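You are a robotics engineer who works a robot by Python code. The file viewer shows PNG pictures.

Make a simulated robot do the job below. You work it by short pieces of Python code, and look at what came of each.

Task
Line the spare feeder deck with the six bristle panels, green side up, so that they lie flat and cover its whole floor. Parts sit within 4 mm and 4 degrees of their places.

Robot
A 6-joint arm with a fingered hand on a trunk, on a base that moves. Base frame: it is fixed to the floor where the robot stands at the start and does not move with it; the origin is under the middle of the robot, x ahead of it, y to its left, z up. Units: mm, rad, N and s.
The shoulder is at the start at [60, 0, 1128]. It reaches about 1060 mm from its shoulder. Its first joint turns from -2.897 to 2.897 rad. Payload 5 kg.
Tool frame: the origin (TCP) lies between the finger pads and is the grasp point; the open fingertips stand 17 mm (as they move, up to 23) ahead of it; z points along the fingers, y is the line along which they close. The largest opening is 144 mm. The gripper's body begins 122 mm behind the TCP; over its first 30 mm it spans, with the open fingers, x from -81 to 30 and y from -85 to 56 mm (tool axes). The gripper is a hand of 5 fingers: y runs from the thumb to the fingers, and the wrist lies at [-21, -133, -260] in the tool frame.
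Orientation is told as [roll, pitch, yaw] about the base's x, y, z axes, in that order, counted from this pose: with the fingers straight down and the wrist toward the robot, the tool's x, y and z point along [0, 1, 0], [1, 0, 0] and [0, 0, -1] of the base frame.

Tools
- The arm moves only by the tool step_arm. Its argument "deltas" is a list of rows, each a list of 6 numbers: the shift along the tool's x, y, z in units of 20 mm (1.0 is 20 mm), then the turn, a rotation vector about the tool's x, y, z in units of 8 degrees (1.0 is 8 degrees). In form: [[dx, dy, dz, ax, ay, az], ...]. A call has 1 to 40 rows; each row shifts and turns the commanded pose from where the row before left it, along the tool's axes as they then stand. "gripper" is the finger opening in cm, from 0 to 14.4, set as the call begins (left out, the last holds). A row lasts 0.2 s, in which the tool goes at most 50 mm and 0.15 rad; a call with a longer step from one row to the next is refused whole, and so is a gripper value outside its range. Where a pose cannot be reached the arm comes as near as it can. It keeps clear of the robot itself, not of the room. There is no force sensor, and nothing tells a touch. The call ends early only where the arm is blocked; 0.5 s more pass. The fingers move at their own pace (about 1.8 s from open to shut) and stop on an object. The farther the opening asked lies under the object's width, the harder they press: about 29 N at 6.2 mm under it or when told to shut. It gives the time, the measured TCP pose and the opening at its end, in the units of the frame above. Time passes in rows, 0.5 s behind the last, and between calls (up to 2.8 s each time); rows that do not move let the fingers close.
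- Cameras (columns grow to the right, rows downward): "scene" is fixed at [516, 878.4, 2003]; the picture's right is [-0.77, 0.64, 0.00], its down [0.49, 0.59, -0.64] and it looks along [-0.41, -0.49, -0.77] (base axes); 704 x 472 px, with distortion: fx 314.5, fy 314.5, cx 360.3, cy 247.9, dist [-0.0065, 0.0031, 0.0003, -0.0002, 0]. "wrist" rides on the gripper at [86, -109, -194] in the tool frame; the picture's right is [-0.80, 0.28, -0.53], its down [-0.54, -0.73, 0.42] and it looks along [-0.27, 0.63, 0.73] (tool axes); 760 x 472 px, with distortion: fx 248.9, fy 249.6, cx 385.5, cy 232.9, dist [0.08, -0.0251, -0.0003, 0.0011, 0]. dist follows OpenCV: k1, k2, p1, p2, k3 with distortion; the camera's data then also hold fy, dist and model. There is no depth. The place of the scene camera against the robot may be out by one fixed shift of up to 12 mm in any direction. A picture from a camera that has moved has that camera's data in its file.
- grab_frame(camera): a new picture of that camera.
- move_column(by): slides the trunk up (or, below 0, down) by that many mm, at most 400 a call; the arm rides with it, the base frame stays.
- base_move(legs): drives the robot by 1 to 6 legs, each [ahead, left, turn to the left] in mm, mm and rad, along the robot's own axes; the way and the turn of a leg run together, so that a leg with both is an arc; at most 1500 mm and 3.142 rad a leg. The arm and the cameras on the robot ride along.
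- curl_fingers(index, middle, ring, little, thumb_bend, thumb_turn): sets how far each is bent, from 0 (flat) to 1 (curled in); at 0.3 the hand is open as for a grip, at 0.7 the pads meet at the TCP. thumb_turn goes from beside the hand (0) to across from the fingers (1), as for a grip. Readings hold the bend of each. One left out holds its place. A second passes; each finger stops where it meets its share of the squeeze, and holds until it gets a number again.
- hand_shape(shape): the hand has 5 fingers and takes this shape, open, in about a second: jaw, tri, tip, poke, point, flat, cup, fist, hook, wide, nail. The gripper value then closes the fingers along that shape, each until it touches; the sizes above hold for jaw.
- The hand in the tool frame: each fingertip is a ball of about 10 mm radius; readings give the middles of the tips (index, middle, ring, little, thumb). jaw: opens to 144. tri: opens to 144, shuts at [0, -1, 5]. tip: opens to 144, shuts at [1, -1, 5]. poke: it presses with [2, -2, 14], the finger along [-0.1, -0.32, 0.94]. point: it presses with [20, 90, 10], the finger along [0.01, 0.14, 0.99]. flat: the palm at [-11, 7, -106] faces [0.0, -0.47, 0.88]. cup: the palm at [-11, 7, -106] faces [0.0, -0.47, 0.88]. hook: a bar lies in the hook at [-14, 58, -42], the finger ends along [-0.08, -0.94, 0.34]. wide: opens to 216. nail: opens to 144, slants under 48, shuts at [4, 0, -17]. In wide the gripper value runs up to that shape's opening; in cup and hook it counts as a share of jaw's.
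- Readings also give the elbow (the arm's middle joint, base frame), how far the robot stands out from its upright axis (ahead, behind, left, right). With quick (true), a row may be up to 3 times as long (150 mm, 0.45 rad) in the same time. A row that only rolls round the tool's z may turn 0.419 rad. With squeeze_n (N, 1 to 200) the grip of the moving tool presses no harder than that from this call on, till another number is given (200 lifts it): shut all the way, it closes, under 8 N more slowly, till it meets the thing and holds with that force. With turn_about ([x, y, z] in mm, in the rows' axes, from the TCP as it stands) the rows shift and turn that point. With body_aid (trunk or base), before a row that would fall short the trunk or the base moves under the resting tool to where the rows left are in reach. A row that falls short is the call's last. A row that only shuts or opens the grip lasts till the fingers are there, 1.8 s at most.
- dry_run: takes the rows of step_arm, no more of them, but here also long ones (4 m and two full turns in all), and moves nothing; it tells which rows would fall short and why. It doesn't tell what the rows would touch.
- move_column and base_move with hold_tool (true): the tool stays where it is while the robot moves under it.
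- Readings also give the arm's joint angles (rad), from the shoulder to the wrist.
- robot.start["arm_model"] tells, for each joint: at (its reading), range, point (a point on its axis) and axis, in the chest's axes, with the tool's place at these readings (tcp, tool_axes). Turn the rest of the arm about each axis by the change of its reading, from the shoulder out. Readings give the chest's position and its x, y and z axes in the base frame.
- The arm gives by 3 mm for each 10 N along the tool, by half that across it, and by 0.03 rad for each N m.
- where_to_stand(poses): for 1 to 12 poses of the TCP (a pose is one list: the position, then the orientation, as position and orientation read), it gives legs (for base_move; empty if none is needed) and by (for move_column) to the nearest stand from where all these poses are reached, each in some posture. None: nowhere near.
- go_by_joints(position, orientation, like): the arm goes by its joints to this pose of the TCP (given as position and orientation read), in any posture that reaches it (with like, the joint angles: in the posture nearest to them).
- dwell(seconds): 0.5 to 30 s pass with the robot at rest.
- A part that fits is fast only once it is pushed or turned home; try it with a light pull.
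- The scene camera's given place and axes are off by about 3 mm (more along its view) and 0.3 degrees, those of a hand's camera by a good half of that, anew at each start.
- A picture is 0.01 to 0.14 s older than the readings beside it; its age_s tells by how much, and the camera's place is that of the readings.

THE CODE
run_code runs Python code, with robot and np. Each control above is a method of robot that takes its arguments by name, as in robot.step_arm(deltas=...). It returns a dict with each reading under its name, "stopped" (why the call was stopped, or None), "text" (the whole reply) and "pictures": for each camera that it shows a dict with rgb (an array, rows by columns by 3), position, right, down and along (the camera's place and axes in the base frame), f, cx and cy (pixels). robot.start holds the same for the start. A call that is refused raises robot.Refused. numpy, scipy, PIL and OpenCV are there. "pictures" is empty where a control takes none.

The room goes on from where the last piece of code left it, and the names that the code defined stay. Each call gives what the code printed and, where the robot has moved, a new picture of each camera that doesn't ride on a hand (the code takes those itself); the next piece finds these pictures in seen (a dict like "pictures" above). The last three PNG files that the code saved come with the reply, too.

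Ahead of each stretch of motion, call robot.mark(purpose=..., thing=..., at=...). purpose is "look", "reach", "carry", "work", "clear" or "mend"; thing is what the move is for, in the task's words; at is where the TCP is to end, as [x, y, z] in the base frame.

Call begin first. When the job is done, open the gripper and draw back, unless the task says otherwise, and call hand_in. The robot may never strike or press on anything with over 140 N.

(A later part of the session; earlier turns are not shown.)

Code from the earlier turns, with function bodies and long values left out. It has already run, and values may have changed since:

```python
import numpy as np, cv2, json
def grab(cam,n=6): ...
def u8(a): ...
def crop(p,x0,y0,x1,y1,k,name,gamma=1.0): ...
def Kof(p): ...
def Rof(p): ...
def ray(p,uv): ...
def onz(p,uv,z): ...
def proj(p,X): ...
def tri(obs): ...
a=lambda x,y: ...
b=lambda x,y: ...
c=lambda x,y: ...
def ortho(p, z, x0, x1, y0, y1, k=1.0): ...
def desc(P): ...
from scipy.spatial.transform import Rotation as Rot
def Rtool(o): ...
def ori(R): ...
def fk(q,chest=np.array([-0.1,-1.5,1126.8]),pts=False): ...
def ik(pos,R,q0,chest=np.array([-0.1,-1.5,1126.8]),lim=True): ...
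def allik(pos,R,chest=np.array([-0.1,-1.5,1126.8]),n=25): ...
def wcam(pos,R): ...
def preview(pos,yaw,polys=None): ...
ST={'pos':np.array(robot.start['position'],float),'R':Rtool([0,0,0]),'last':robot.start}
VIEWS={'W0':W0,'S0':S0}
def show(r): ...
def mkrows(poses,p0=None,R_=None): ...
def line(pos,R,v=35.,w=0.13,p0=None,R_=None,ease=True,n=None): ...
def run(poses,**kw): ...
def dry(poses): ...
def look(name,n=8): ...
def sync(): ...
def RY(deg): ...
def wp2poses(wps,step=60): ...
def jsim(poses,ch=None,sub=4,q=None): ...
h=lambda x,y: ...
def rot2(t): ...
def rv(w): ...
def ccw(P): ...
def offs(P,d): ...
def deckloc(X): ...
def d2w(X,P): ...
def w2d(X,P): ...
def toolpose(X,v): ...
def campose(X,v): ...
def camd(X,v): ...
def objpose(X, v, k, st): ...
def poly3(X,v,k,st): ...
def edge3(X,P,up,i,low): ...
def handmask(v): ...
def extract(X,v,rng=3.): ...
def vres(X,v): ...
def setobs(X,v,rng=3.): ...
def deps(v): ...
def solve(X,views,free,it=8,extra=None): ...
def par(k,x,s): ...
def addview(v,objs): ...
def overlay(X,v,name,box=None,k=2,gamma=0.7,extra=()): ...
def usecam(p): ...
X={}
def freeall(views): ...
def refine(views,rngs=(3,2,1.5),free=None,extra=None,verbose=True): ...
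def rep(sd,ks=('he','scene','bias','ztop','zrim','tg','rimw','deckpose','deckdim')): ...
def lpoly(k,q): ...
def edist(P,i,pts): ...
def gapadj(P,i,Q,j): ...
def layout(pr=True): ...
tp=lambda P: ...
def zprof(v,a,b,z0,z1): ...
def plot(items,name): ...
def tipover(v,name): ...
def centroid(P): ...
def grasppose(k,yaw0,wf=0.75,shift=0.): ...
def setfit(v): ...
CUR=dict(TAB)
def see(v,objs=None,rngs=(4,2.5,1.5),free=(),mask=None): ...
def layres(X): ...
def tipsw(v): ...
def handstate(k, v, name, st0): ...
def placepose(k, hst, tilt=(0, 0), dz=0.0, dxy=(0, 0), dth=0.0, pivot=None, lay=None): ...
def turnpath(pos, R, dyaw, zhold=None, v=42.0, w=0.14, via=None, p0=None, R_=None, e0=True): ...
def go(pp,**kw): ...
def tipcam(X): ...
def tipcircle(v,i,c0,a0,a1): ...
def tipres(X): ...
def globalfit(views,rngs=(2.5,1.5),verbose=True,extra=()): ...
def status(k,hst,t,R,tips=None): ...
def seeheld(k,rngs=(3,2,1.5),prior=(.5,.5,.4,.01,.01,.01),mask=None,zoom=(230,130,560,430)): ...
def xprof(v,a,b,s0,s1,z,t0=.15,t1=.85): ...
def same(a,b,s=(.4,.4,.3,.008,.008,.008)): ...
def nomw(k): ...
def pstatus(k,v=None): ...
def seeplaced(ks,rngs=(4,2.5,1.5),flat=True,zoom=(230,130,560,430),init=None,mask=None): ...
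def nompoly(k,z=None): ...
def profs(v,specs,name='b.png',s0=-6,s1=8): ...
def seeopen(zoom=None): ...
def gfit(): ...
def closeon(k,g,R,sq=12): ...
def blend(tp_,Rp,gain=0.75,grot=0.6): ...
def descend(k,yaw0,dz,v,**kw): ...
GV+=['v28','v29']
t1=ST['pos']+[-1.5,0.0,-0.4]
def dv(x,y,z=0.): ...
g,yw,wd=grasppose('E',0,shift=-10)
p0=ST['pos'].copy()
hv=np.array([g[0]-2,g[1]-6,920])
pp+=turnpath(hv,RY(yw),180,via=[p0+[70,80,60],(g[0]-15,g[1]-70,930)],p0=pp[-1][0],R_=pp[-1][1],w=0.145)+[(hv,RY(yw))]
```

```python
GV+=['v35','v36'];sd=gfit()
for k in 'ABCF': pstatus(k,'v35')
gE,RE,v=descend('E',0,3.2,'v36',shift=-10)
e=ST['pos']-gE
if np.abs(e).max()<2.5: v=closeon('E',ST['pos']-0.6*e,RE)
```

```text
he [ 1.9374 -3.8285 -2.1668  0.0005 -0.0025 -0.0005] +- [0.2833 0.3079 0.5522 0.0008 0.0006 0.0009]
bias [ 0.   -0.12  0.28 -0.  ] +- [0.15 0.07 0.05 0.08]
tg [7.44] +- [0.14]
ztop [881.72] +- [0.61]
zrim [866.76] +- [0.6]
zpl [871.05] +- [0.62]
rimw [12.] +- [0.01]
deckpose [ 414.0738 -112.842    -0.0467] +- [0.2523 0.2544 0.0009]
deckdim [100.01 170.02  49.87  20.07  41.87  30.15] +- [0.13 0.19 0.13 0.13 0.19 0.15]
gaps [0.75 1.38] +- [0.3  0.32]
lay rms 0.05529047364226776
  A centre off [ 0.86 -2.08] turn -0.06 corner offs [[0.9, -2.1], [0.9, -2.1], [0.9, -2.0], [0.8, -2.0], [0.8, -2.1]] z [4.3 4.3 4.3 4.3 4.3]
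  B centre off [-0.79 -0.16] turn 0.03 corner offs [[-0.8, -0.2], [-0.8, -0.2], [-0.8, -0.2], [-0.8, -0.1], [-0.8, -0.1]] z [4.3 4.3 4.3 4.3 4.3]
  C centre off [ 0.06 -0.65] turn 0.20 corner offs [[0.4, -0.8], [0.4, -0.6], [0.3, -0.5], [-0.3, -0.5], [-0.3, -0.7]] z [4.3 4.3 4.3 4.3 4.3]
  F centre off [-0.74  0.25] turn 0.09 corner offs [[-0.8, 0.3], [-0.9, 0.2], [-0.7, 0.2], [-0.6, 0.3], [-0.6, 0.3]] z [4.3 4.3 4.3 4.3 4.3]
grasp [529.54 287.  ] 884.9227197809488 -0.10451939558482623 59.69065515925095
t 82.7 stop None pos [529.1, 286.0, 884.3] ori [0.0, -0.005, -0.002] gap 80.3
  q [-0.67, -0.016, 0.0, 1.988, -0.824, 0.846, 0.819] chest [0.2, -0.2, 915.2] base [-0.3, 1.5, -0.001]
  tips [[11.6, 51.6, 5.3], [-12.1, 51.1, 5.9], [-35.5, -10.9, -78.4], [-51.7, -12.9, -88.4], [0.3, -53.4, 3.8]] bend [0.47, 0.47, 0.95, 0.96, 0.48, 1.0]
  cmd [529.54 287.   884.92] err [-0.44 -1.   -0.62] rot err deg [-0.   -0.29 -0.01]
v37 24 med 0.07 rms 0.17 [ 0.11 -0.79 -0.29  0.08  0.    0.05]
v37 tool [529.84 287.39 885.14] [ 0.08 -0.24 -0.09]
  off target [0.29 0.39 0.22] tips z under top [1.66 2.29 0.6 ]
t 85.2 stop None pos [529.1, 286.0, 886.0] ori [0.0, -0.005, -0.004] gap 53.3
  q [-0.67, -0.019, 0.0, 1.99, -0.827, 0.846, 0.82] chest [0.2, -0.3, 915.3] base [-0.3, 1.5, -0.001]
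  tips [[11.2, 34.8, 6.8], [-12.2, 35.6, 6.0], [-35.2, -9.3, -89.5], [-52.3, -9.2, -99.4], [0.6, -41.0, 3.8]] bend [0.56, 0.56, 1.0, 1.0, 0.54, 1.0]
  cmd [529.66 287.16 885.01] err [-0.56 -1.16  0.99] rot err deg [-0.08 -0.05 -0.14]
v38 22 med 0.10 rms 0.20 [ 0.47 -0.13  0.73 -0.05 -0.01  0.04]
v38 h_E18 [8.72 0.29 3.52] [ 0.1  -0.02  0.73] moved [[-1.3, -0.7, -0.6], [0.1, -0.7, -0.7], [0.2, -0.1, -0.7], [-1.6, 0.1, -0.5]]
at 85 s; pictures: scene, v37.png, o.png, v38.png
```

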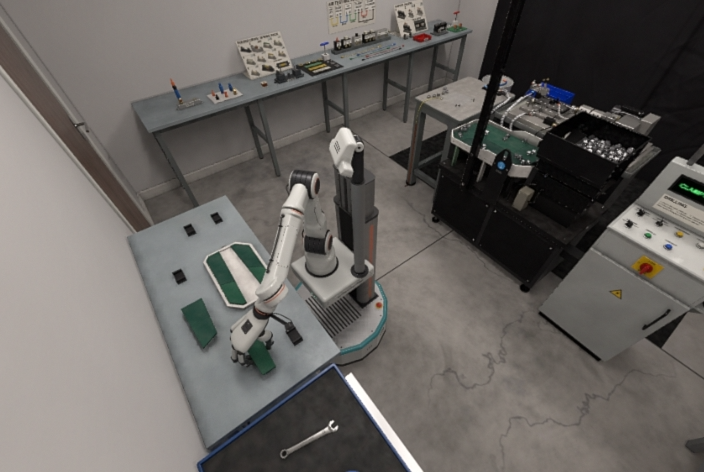

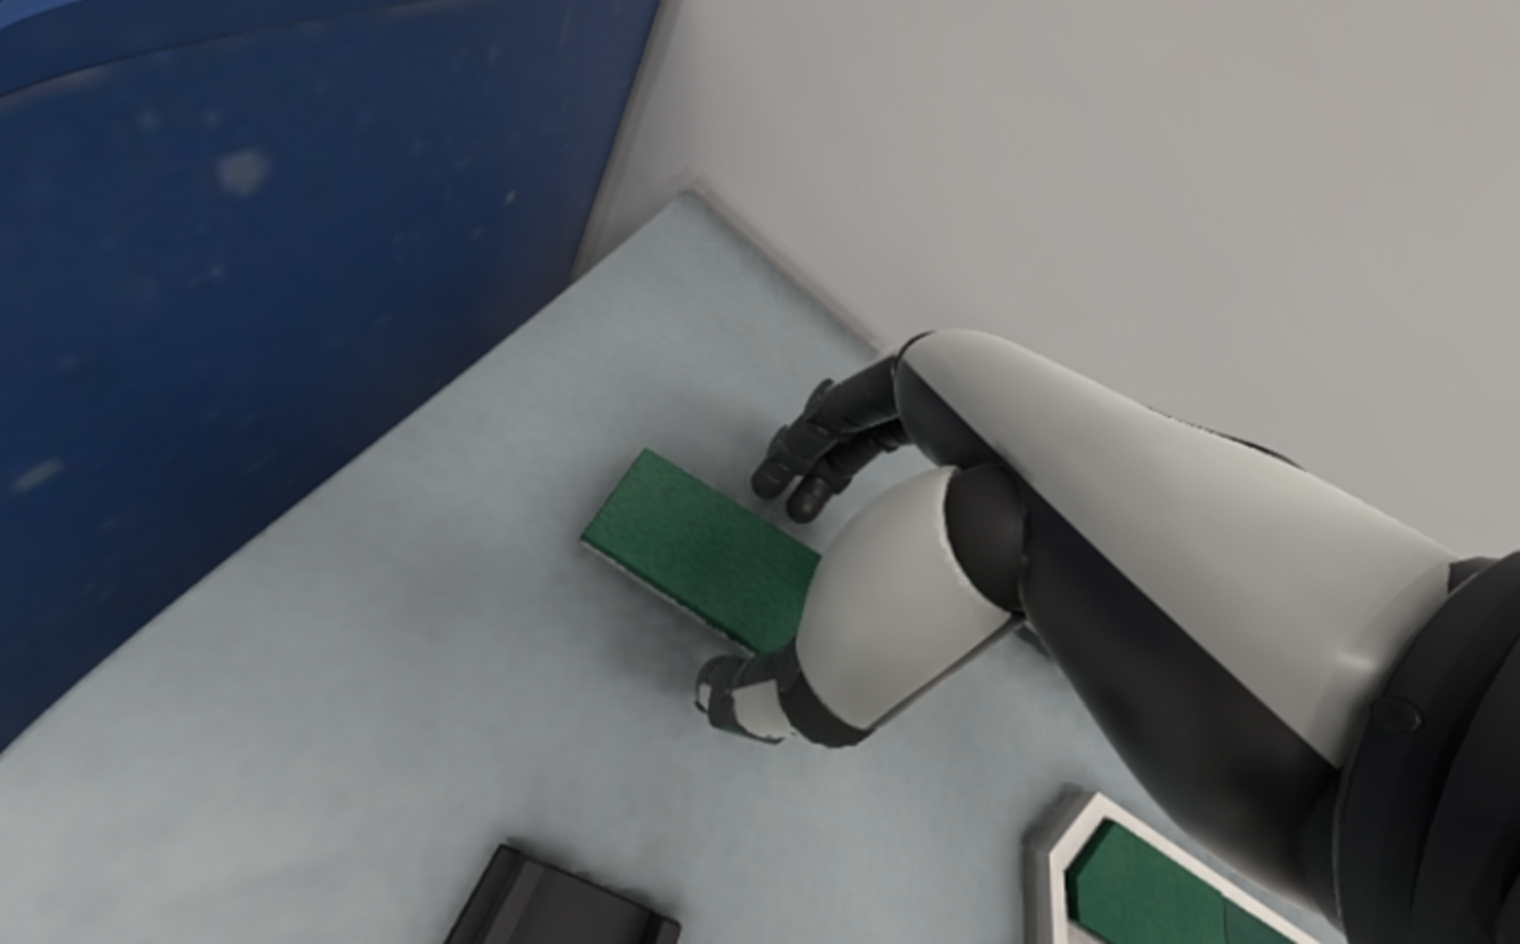

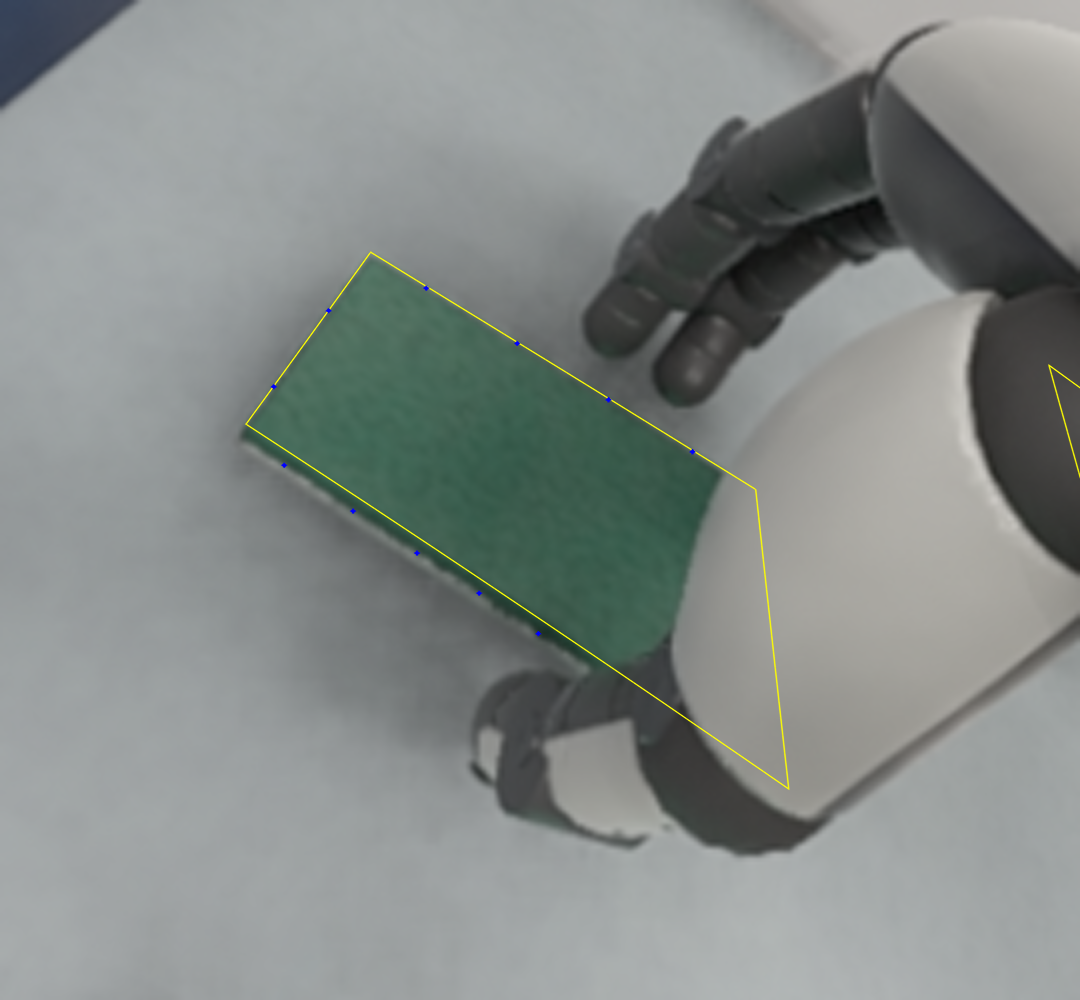

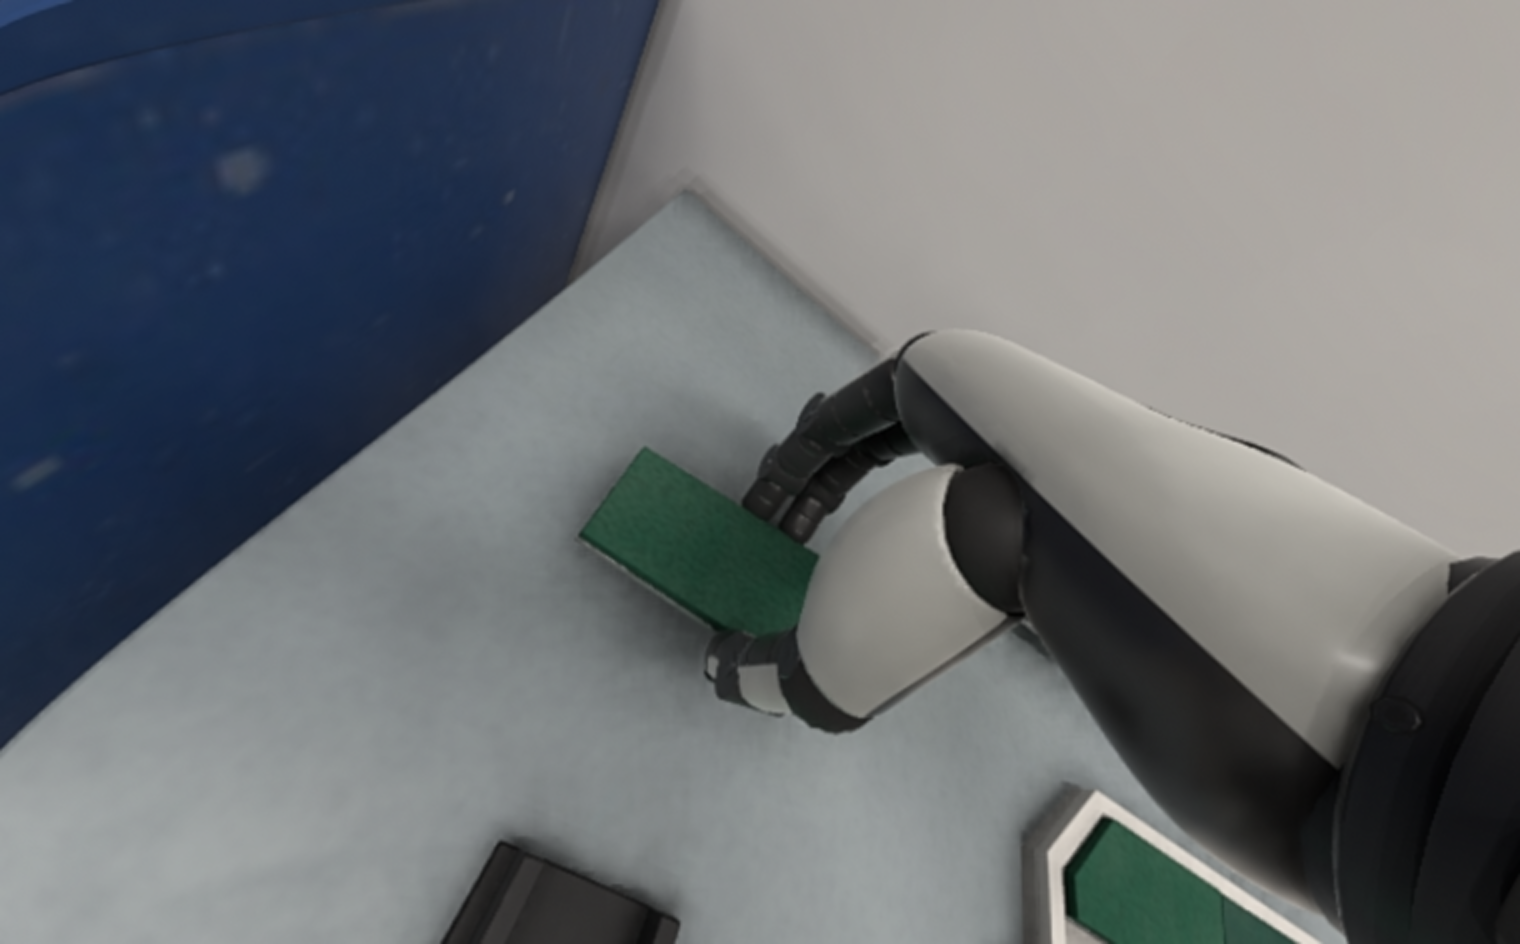

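```python
PE_=dict(tilt=(10,0),pivot=(0,-169))
tf,Rf=placepose('E',CUR['E'],dz=2.5,dxy=(-0.2,0.6),**PE_);status('E',CUR['E'],tf,Rf)
robot.mark(purpose='carry',thing='bristle panel E',at=[float(x) for x in tf])
p0=ST['pos'].copy();h0=X[CUR['E']].copy()
r=run([(p0+[0,0,d],ST['R']) for d in(5,16)]+[(p0+[0,-6,30],ST['R'])])
v=seeheld('E',prior=(1,1,.5,.01,.02,.03),zoom=(230,160,500,410))
dh=X[CUR['E']]-h0
if np.abs(dh[:3]).max()<1.5 and np.degrees(np.abs(dh[3:]).max())<1.5:
    tp_,Rp=placepose('E',CUR['E'],dz=17,dxy=(-0.2,22),**PE_)
    pp=turnpath(tp_,Rp,-180,via=[(530,170,935),(tp_[0]+40,tp_[1]+110,935)],w=0.14)+[(tp_,Rp)]
    print(len(pp));r=go(pp)
    v=seeheld('E',rngs=(4,2.5,1.5),prior=(.6,.6,.4,.01,.015,.02),zoom=(180,130,560,430))
```

```text
bottom corners (deck xy | off nominal | over floor)
[[ -32.13  -51.59   -0.2    -1.2    23.1 ]
 [ -23.63 -168.72   -0.2     0.6     2.44]
 [  28.15 -168.69   -0.2     0.6     2.45]
 [  32.46  -22.3    -0.2    -1.65   28.26]]
  tips deck xy, bottom over floor [[-36.1, -104.4, 13.3], [-38.3, -81.6, 18.1], [39.0, -90.2, 17.0]]
t 86.2 stop None pos [527.4, 280.1, 913.4] ori [0.002, -0.005, -0.004] gap 53.0
  q [-0.661, -0.052, 0.0, 1.957, -0.798, 0.908, 0.737] chest [0.1, -0.4, 915.2] base [-0.3, 1.5, -0.001]
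  tips [[11.2, 34.8, 6.8], [-12.2, 35.6, 6.0], [-35.4, -7.5, -93.1], [-51.7, -8.3, -99.9], [0.6, -41.0, 3.8]] bend [0.56, 0.56, 1.0, 1.0, 0.54, 1.0]
  cmd [529.51 280.09 914.62] err [-2.11  0.01 -1.22] rot err deg [ 0.13 -0.07 -0.09]
v39 23 med 0.12 rms 0.17 [-0.72  0.    0.1  -0.03 -0.01 -0.  ]
v39 h_E19 [8.69 0.31 3.6 ] [0.24 0.02 0.73]
  tool [528.73 280.49 912.96] [ 0.11 -0.27 -0.18]
  bottom corners (deck xy | off nominal | over floor)
[[125.77 358.92 157.7  409.3   38.16]
 [118.92 477.97 142.35 647.29  38.38]
 [ 67.15 478.66  38.8  647.95  38.54]
 [ 60.77 330.08  28.11 350.73  38.32]]
  tips deck xy, bottom over floor [[130.5, 411.0, 37.8], [132.3, 387.6, 38.6], [55.2, 397.1, 38.9]]
26
t 92.1 stop None pos [409.8, -184.5, 908.1] ori [-0.171, 0.0, -3.124] gap 52.3
  q [0.401, 0.232, 0.0, 1.632, -1.112, 2.499, 1.679] chest [0.7, 0.2, 914.5] base [-0.3, 1.5, -0.001]
  tips [[13.4, 35.0, 6.1], [-13.5, 33.8, 6.3], [-35.7, -6.6, -93.2], [-51.7, -8.3, -99.9], [0.3, -40.7, 5.5]] bend [0.56, 0.56, 1.0, 1.0, 0.54, 1.0]
  cmd [ 408.8  -183.91  905.24] err [ 1.   -0.59  2.86] rot err deg [-0.18  0.13  0.36]
v40 59 med 0.12 rms 0.28 [ 0.69 -1.29 -0.37  0.16  0.01 -0.  ]
v40 h_E20 [ 8.6  -0.27  3.7 ] [0.18 0.04 0.51]
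  tool [ 409.23 -183.15  907.59] [  -9.9    -0.01 -179.11]
  bottom corners (deck xy | off nominal | over floor)
[[ -31.55  -29.52    0.38   20.87   39.87]
 [ -22.16 -146.62    1.27   22.71   19.41]
 [  29.62 -146.17    1.27   23.13   19.27]
 [  32.81    0.3     0.15   20.95   44.8 ]]
  tips deck xy, bottom over floor [[-35.7, -84.8, 30.7], [-36.2, -58.2, 35.2], [39.0, -67.3, 32.1]]
at 92 s; pictures: scene, v39.png, v40.png, o.png
```

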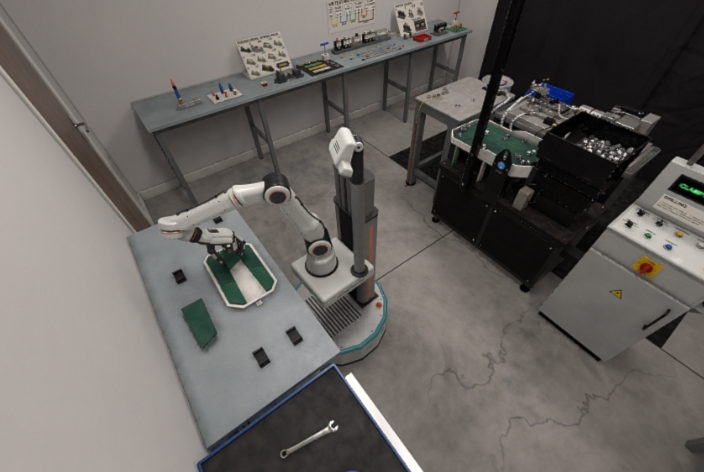

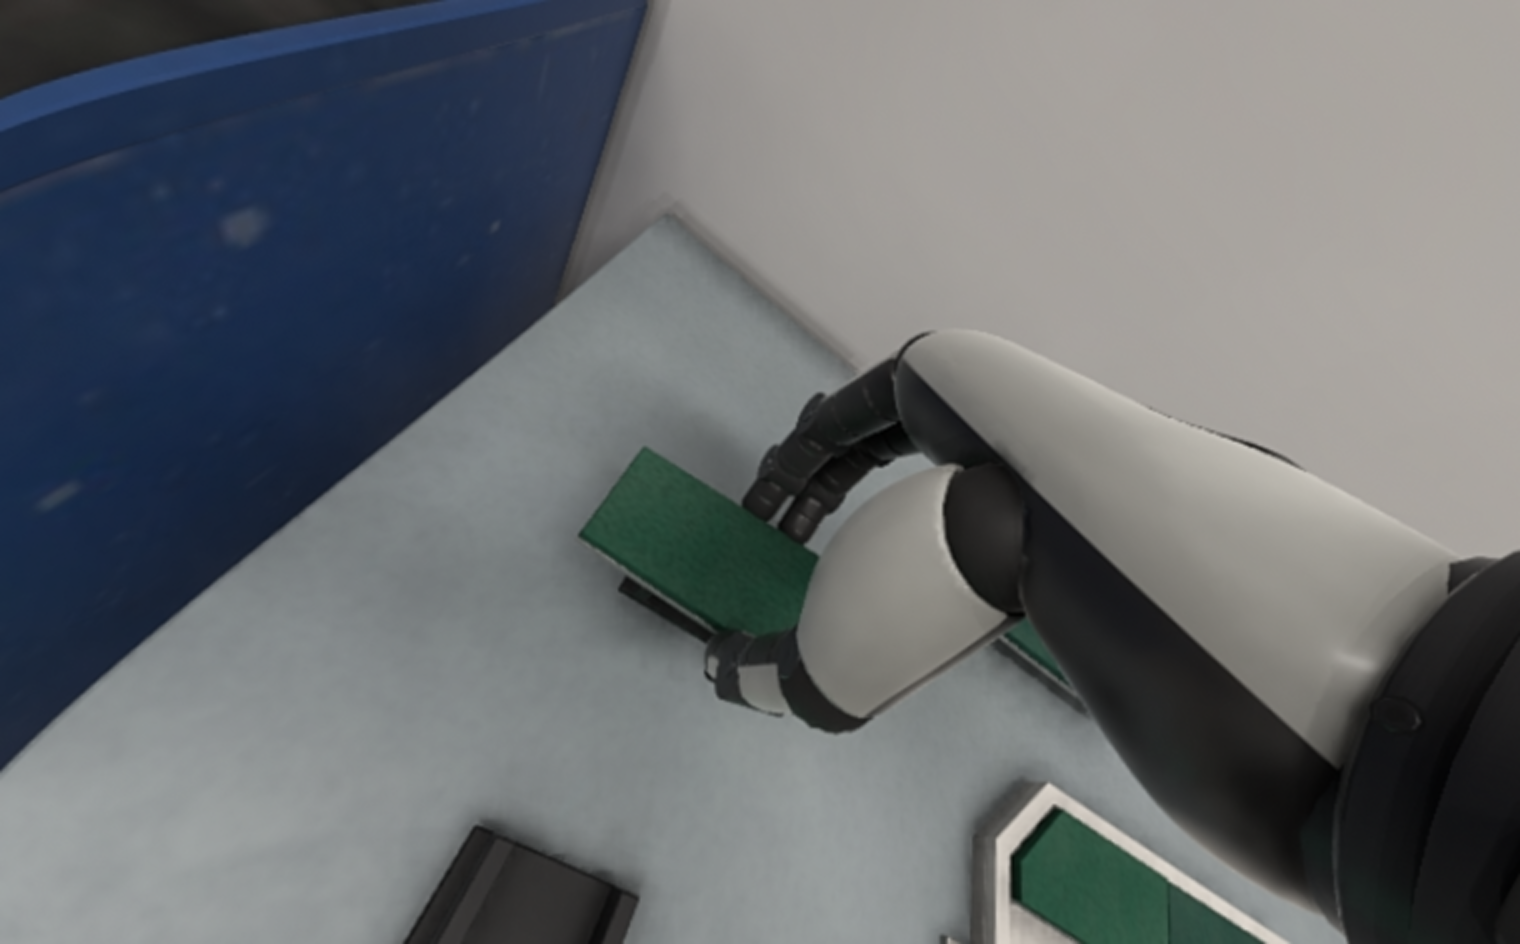

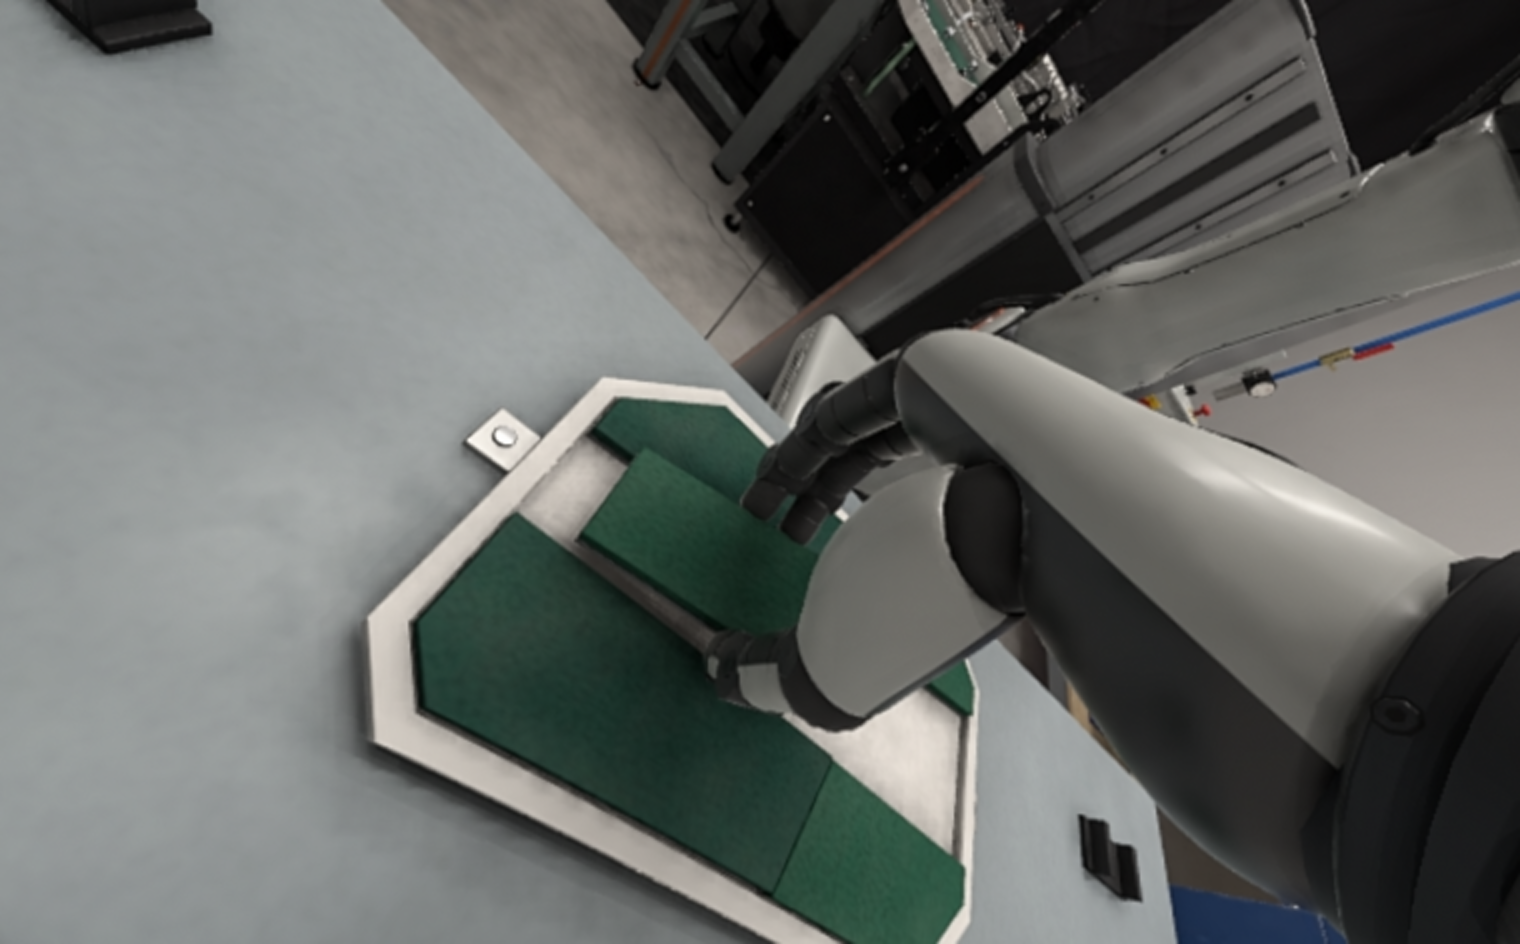

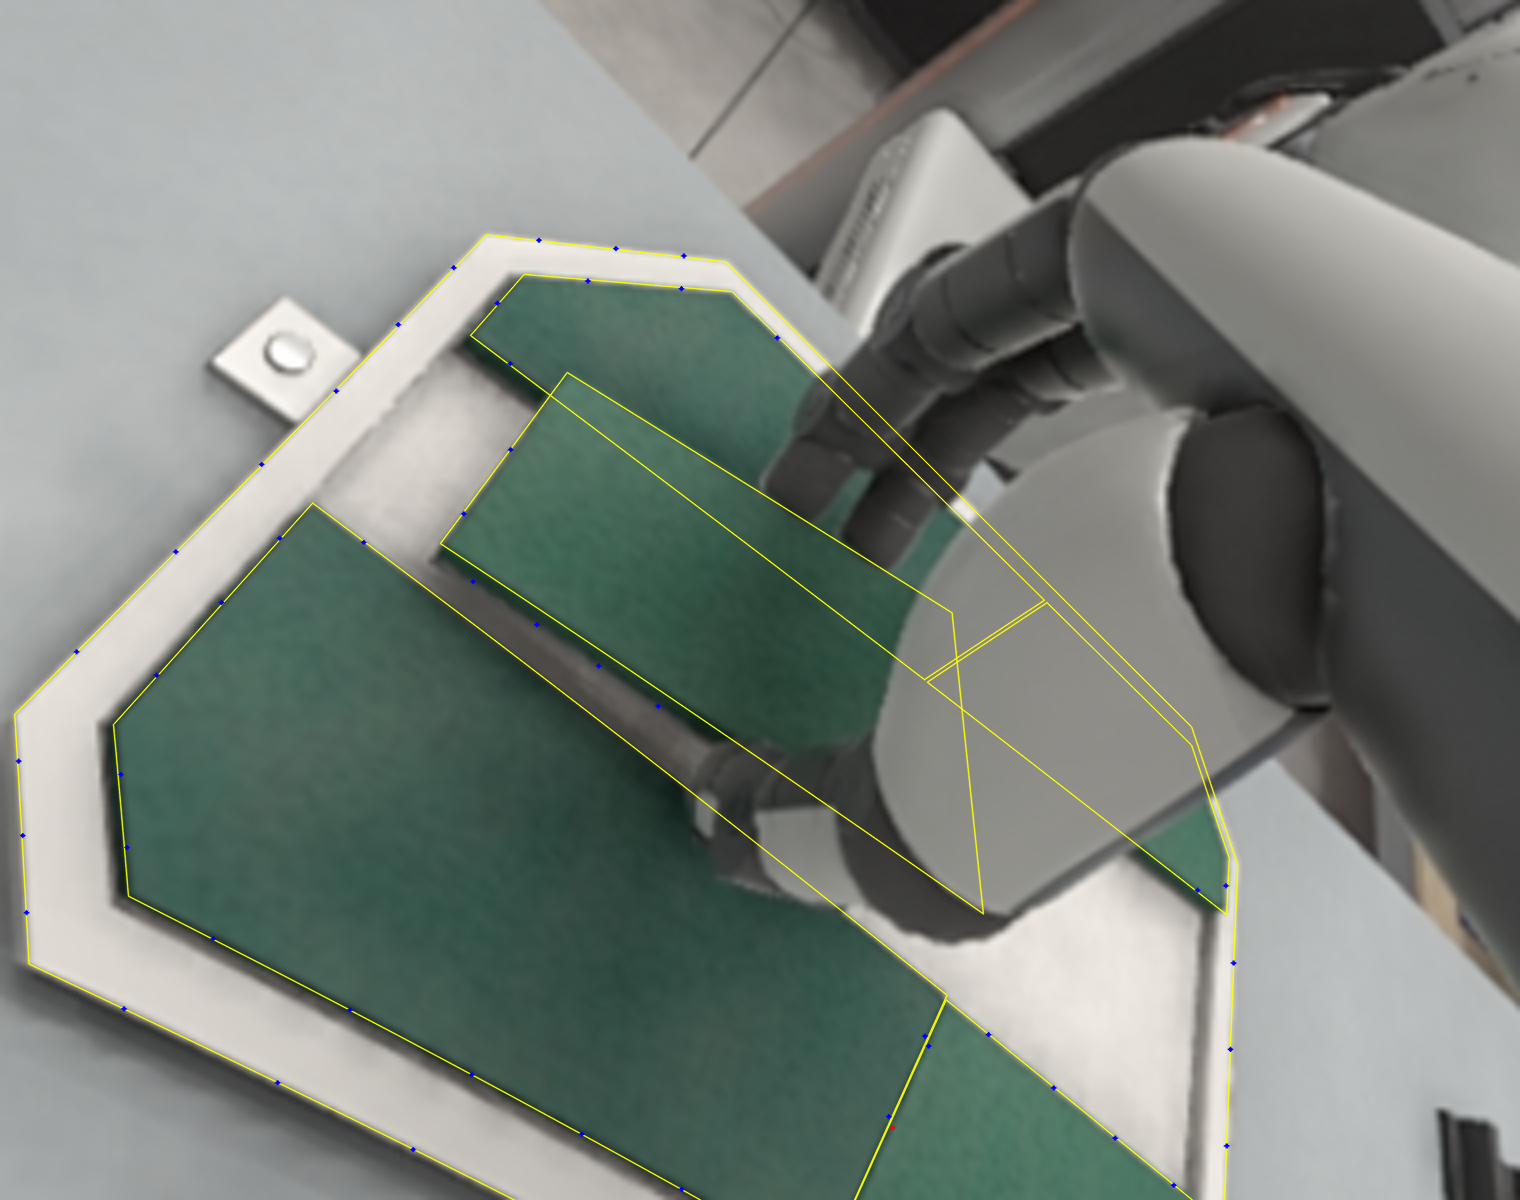

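```python
def lanepose(k,s,dz,P_,x0=-0.25,dth=0.): return placepose(k,CUR[k],dz=dz,dxy=(x0-0.021*s,s),dth=dth,**P_)
def blendpath(ps_,gx=0.8,grot=0.7):
    # take only part of the sideways and turning correction, as the arm's error is partly passing
    t0,R0_=ps_[0];e=np.zeros(3);e[0]=(1-gx)*(ST['pos'][0]-t0[0]);w=Rot.from_matrix(ST['R']@R0_.T).as_rotvec()*(1-grot)
    return [(t+e,rv(w)@R) for t,R in ps_]
pp=blendpath([lanepose('E',s,dz,PE_) for s,dz in((21,14),(17,8.5),(11,5),(7,4.4),(7,4.4))])
r=go(pp)
v=seeheld('E',prior=(.2,.2,.15,.003,.003,.005),zoom=(230,150,500,400))
```

```text
t 94.0 stop None pos [408.5, -198.6, 892.5] ori [-0.172, 0.0, -3.135] gap 52.3
  q [0.429, 0.258, 0.0, 1.635, -1.077, 2.438, 1.709] chest [0.7, 0.1, 914.4] base [-0.3, 1.5, -0.001]
  tips [[13.4, 35.0, 6.1], [-13.5, 33.8, 6.3], [-35.7, -6.6, -93.2], [-51.7, -8.3, -99.9], [0.3, -40.7, 5.5]] bend [0.56, 0.56, 1.0, 1.0, 0.54, 1.0]
  cmd [ 407.66 -199.    892.73] err [ 0.84  0.4  -0.23] rot err deg [-0.11  0.1  -0.19]
v41 55 med 0.13 rms 0.33 [ 0.31  0.69  0.47  0.22  0.06 -0.08]
v41 h_E21 [ 8.63 -0.27  3.7 ] [0.18 0.04 0.48]
  tool [ 409.23 -197.69  892.63] [  -9.9    -0.07 -179.58]
  bottom corners (deck xy | off nominal | over floor)
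[[ -30.57  -43.84    1.36    6.54   24.92]
 [ -22.11 -161.01    1.32    8.31    4.46]
 [  29.67 -160.97    1.32    8.33    4.27]
 [  34.03  -14.53    1.37    6.12   29.79]]
  tips deck xy, bottom over floor [[-35.2, -99.0, 15.8], [-35.4, -72.4, 20.2], [39.7, -82.1, 17.1]]
at 94 s; pictures: scene, v41.png, o.png
```

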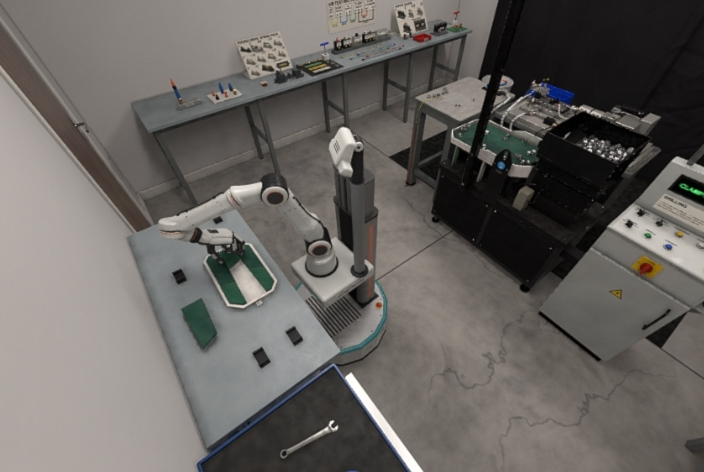

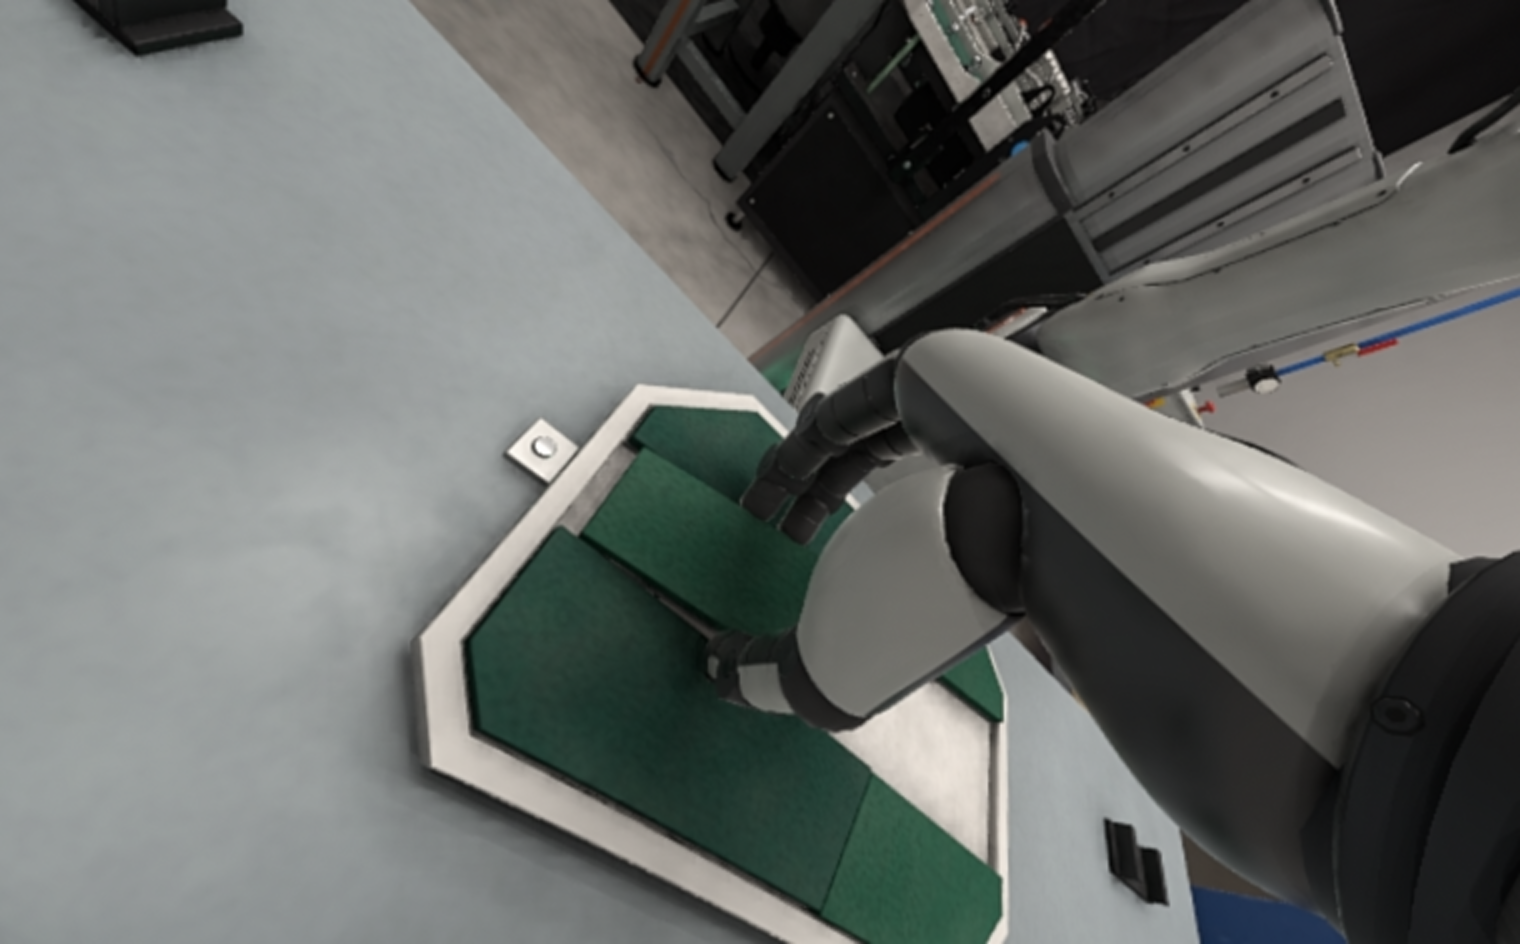

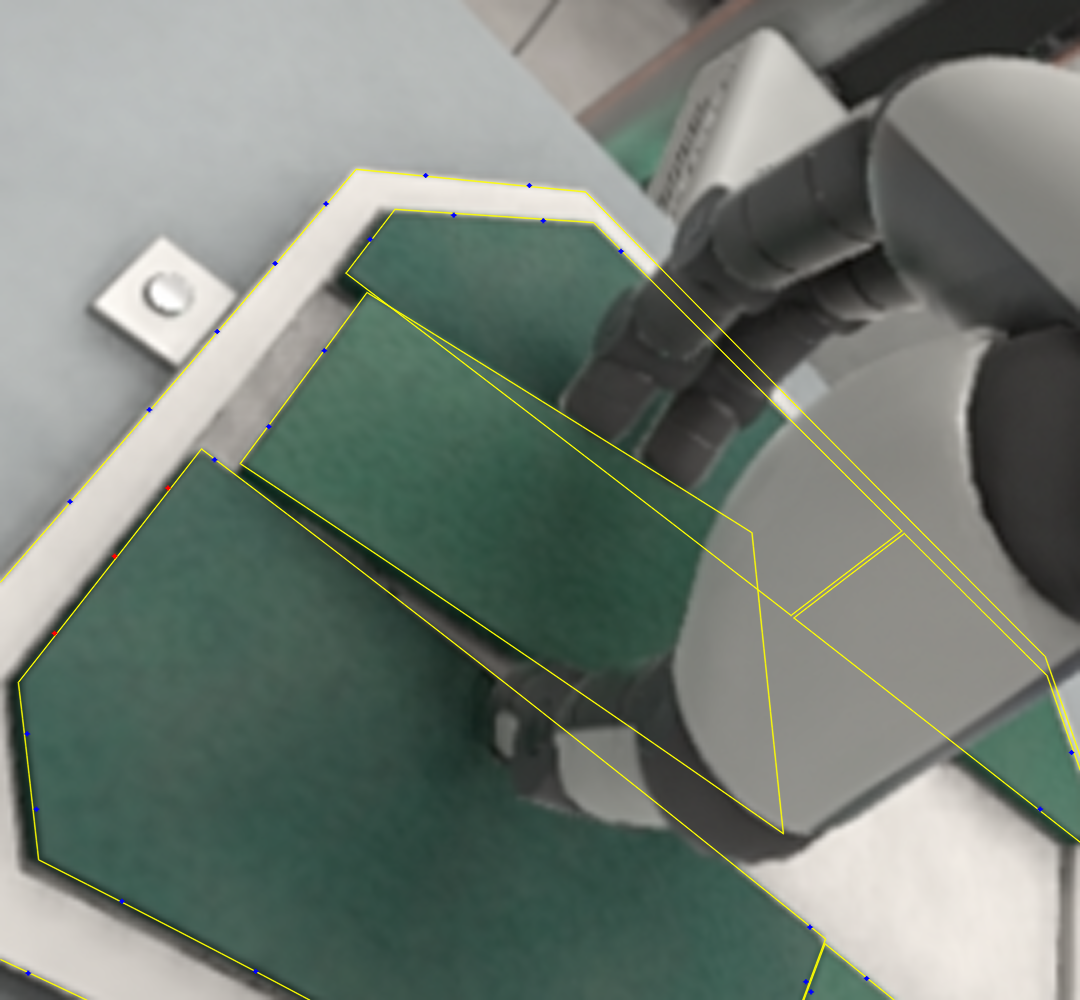

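```python
pp=[lanepose('E',s,dz,PE_,x0=-0.35) for s,dz in((4,4.0),(0.5,3.6),(0.5,3.6))]
pp=[(t,ST['R']) for t,R in pp];print(pp[-1][0]-ST['pos'])
r=go(pp)
v=seeheld('E',prior=(.2,.2,.15,.003,.003,.005),zoom=(230,150,500,400))
```

```text
[-2.13 -7.78 -0.69]
t 94.7 stop None pos [407.6, -206.5, 891.9] ori [-0.174, 0.0, -3.135] gap 52.3
  q [0.447, 0.262, 0.0, 1.632, -1.082, 2.433, 1.695] chest [0.7, 0.1, 914.5] base [-0.3, 1.5, -0.001]
  tips [[13.4, 35.0, 6.1], [-13.5, 33.8, 6.3], [-35.7, -6.6, -93.2], [-51.7, -8.3, -99.9], [0.3, -40.7, 5.5]] bend [0.56, 0.56, 1.0, 1.0, 0.54, 1.0]
  cmd [ 407.09 -205.47  891.93] err [ 0.51 -1.03 -0.03] rot err deg [ 0.07 -0.07 -0.04]
v42 53 med 0.13 rms 0.36 [-1.69  0.63 -0.2   0.14  0.14  0.07]
v42 h_E22 [ 8.7  -0.37  3.73] [0.18 0.04 0.44]
  tool [ 406.34 -205.95  892.01] [ -10.     -0.04 -179.67]
  bottom corners (deck xy | off nominal | over floor)
[[ -32.94  -52.25   -1.01   -1.87   24.34]
 [ -24.55 -169.39   -1.12   -0.07    3.66]
 [  27.23 -169.38   -1.12   -0.08    3.5 ]
 [  31.67  -22.99   -0.98   -2.34   29.28]]
  tips deck xy, bottom over floor [[-37.7, -107.3, 15.2], [-37.9, -80.8, 19.6], [37.2, -90.6, 16.5]]
at 95 s; pictures: scene, v42.png, o.png
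```

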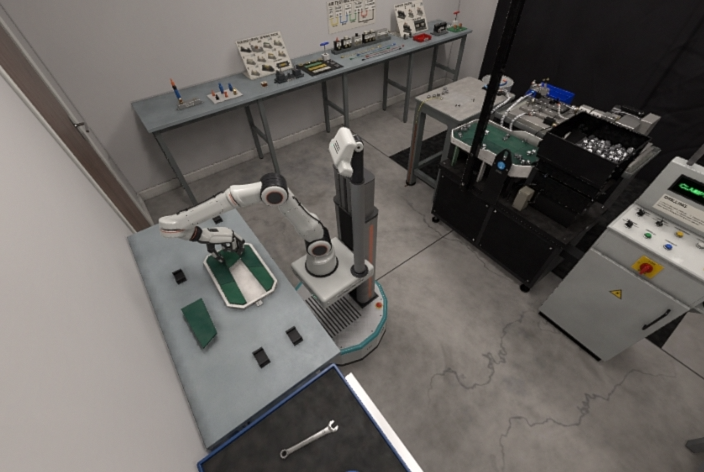

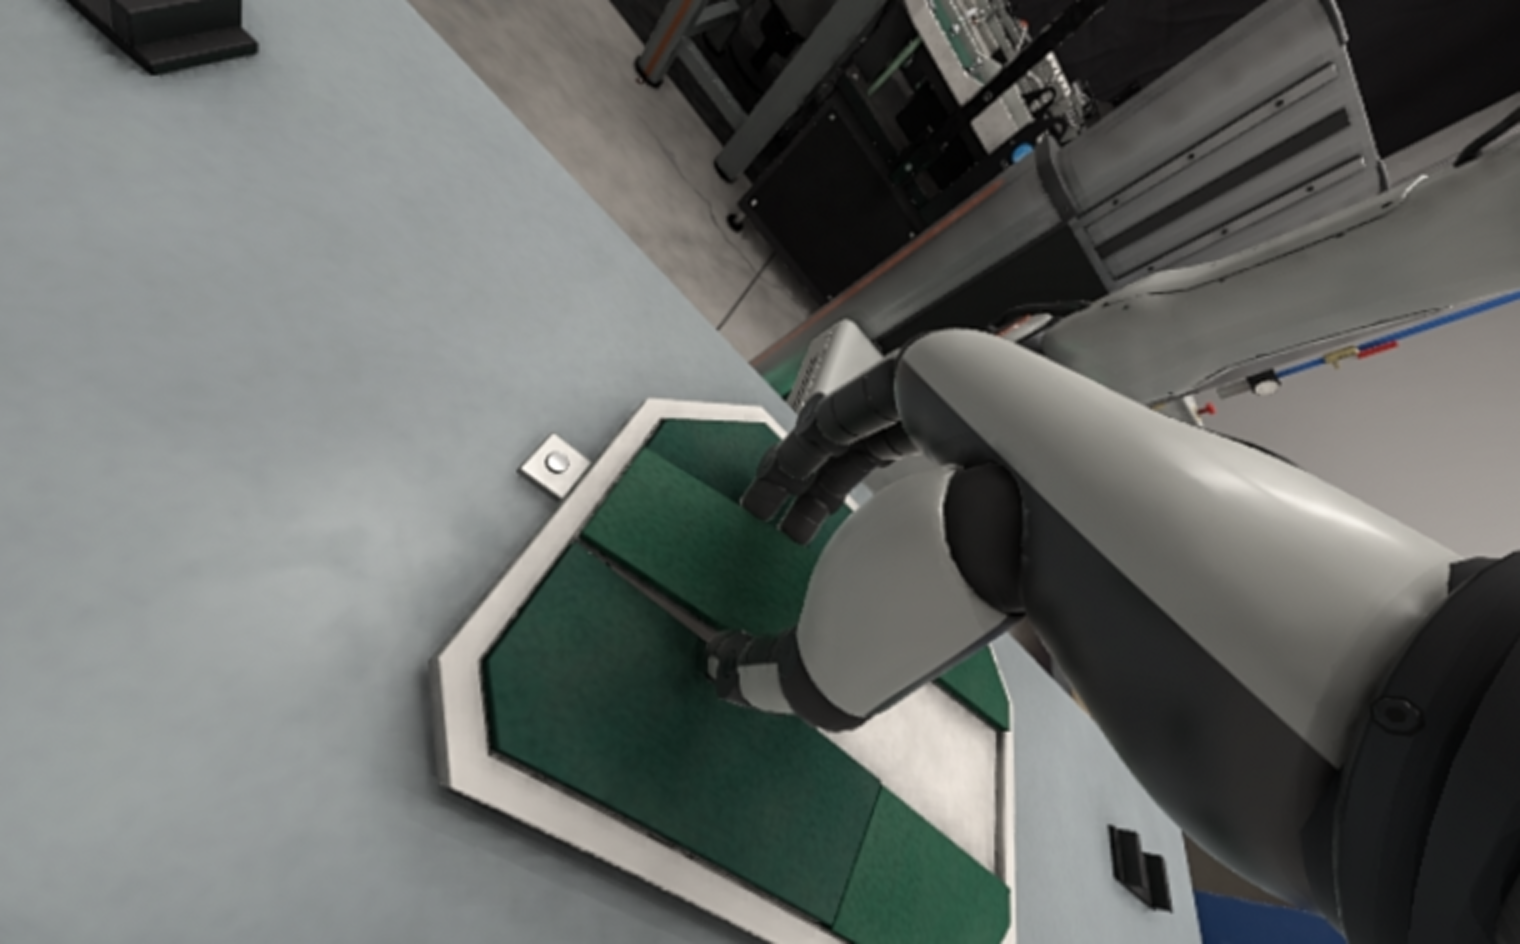

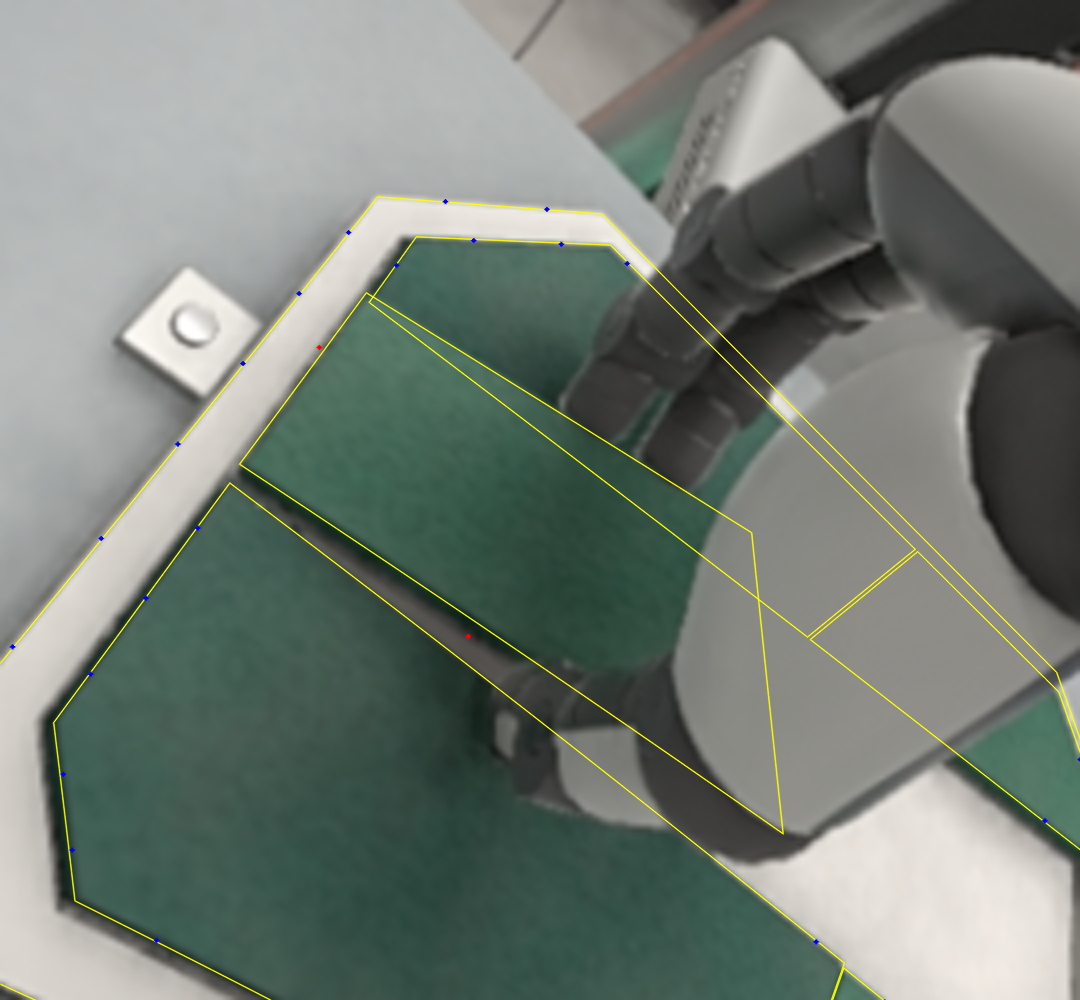

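```python
robot.mark(purpose='clear',thing='bristle panel E',at=[float(x) for x in ST['pos']])
r=run([(ST['pos']+[0.3,0,0],ST['R'])],gripper=6.8)
v=seeplaced('E',zoom=(200,150,520,420))
crop(VIEWS[v],240,180,500,400,5,'a.png',0.6)
```

```text
t 96.2 stop None pos [407.6, -206.4, 891.8] ori [-0.172, 0.0, -3.135] gap 70.1
  q [0.445, 0.262, 0.0, 1.632, -1.082, 2.431, 1.698] chest [0.7, 0.1, 914.4] base [-0.3, 1.5, -0.001]
  tips [[12.5, 47.0, 6.2], [-13.9, 44.7, 6.3], [-36.1, -10.8, -80.8], [-52.2, -11.5, -90.7], [-0.4, -46.2, 4.7]] bend [0.49, 0.51, 0.96, 0.98, 0.52, 1.0]
  cmd [ 406.64 -205.95  892.01] err [ 0.96 -0.45 -0.21] rot err deg [-0.15 -0.04  0.04]
v43 71 med 0.13 rms 0.23 [ 0.53 -1.89 -1.42  0.19  0.16 -0.  ]
v43 tool [ 406.44 -205.78  891.27] [  -9.98   -0.22 -179.58]
  E centre off [-0.22  0.61] turn 0.33 corner offs [[-0.5, 0.4], [0.2, 0.5], [0.2, 0.8], [-0.7, 0.8]] z [4.3 4.3 4.3 4.3]
  tips deck xy, bottom over floor [[-49.7, -107.0, 14.6], [-48.7, -80.8, 19.1], [42.8, -89.5, 16.5]]
at 96 s; pictures: scene, v43.png, o.png, a.png
```

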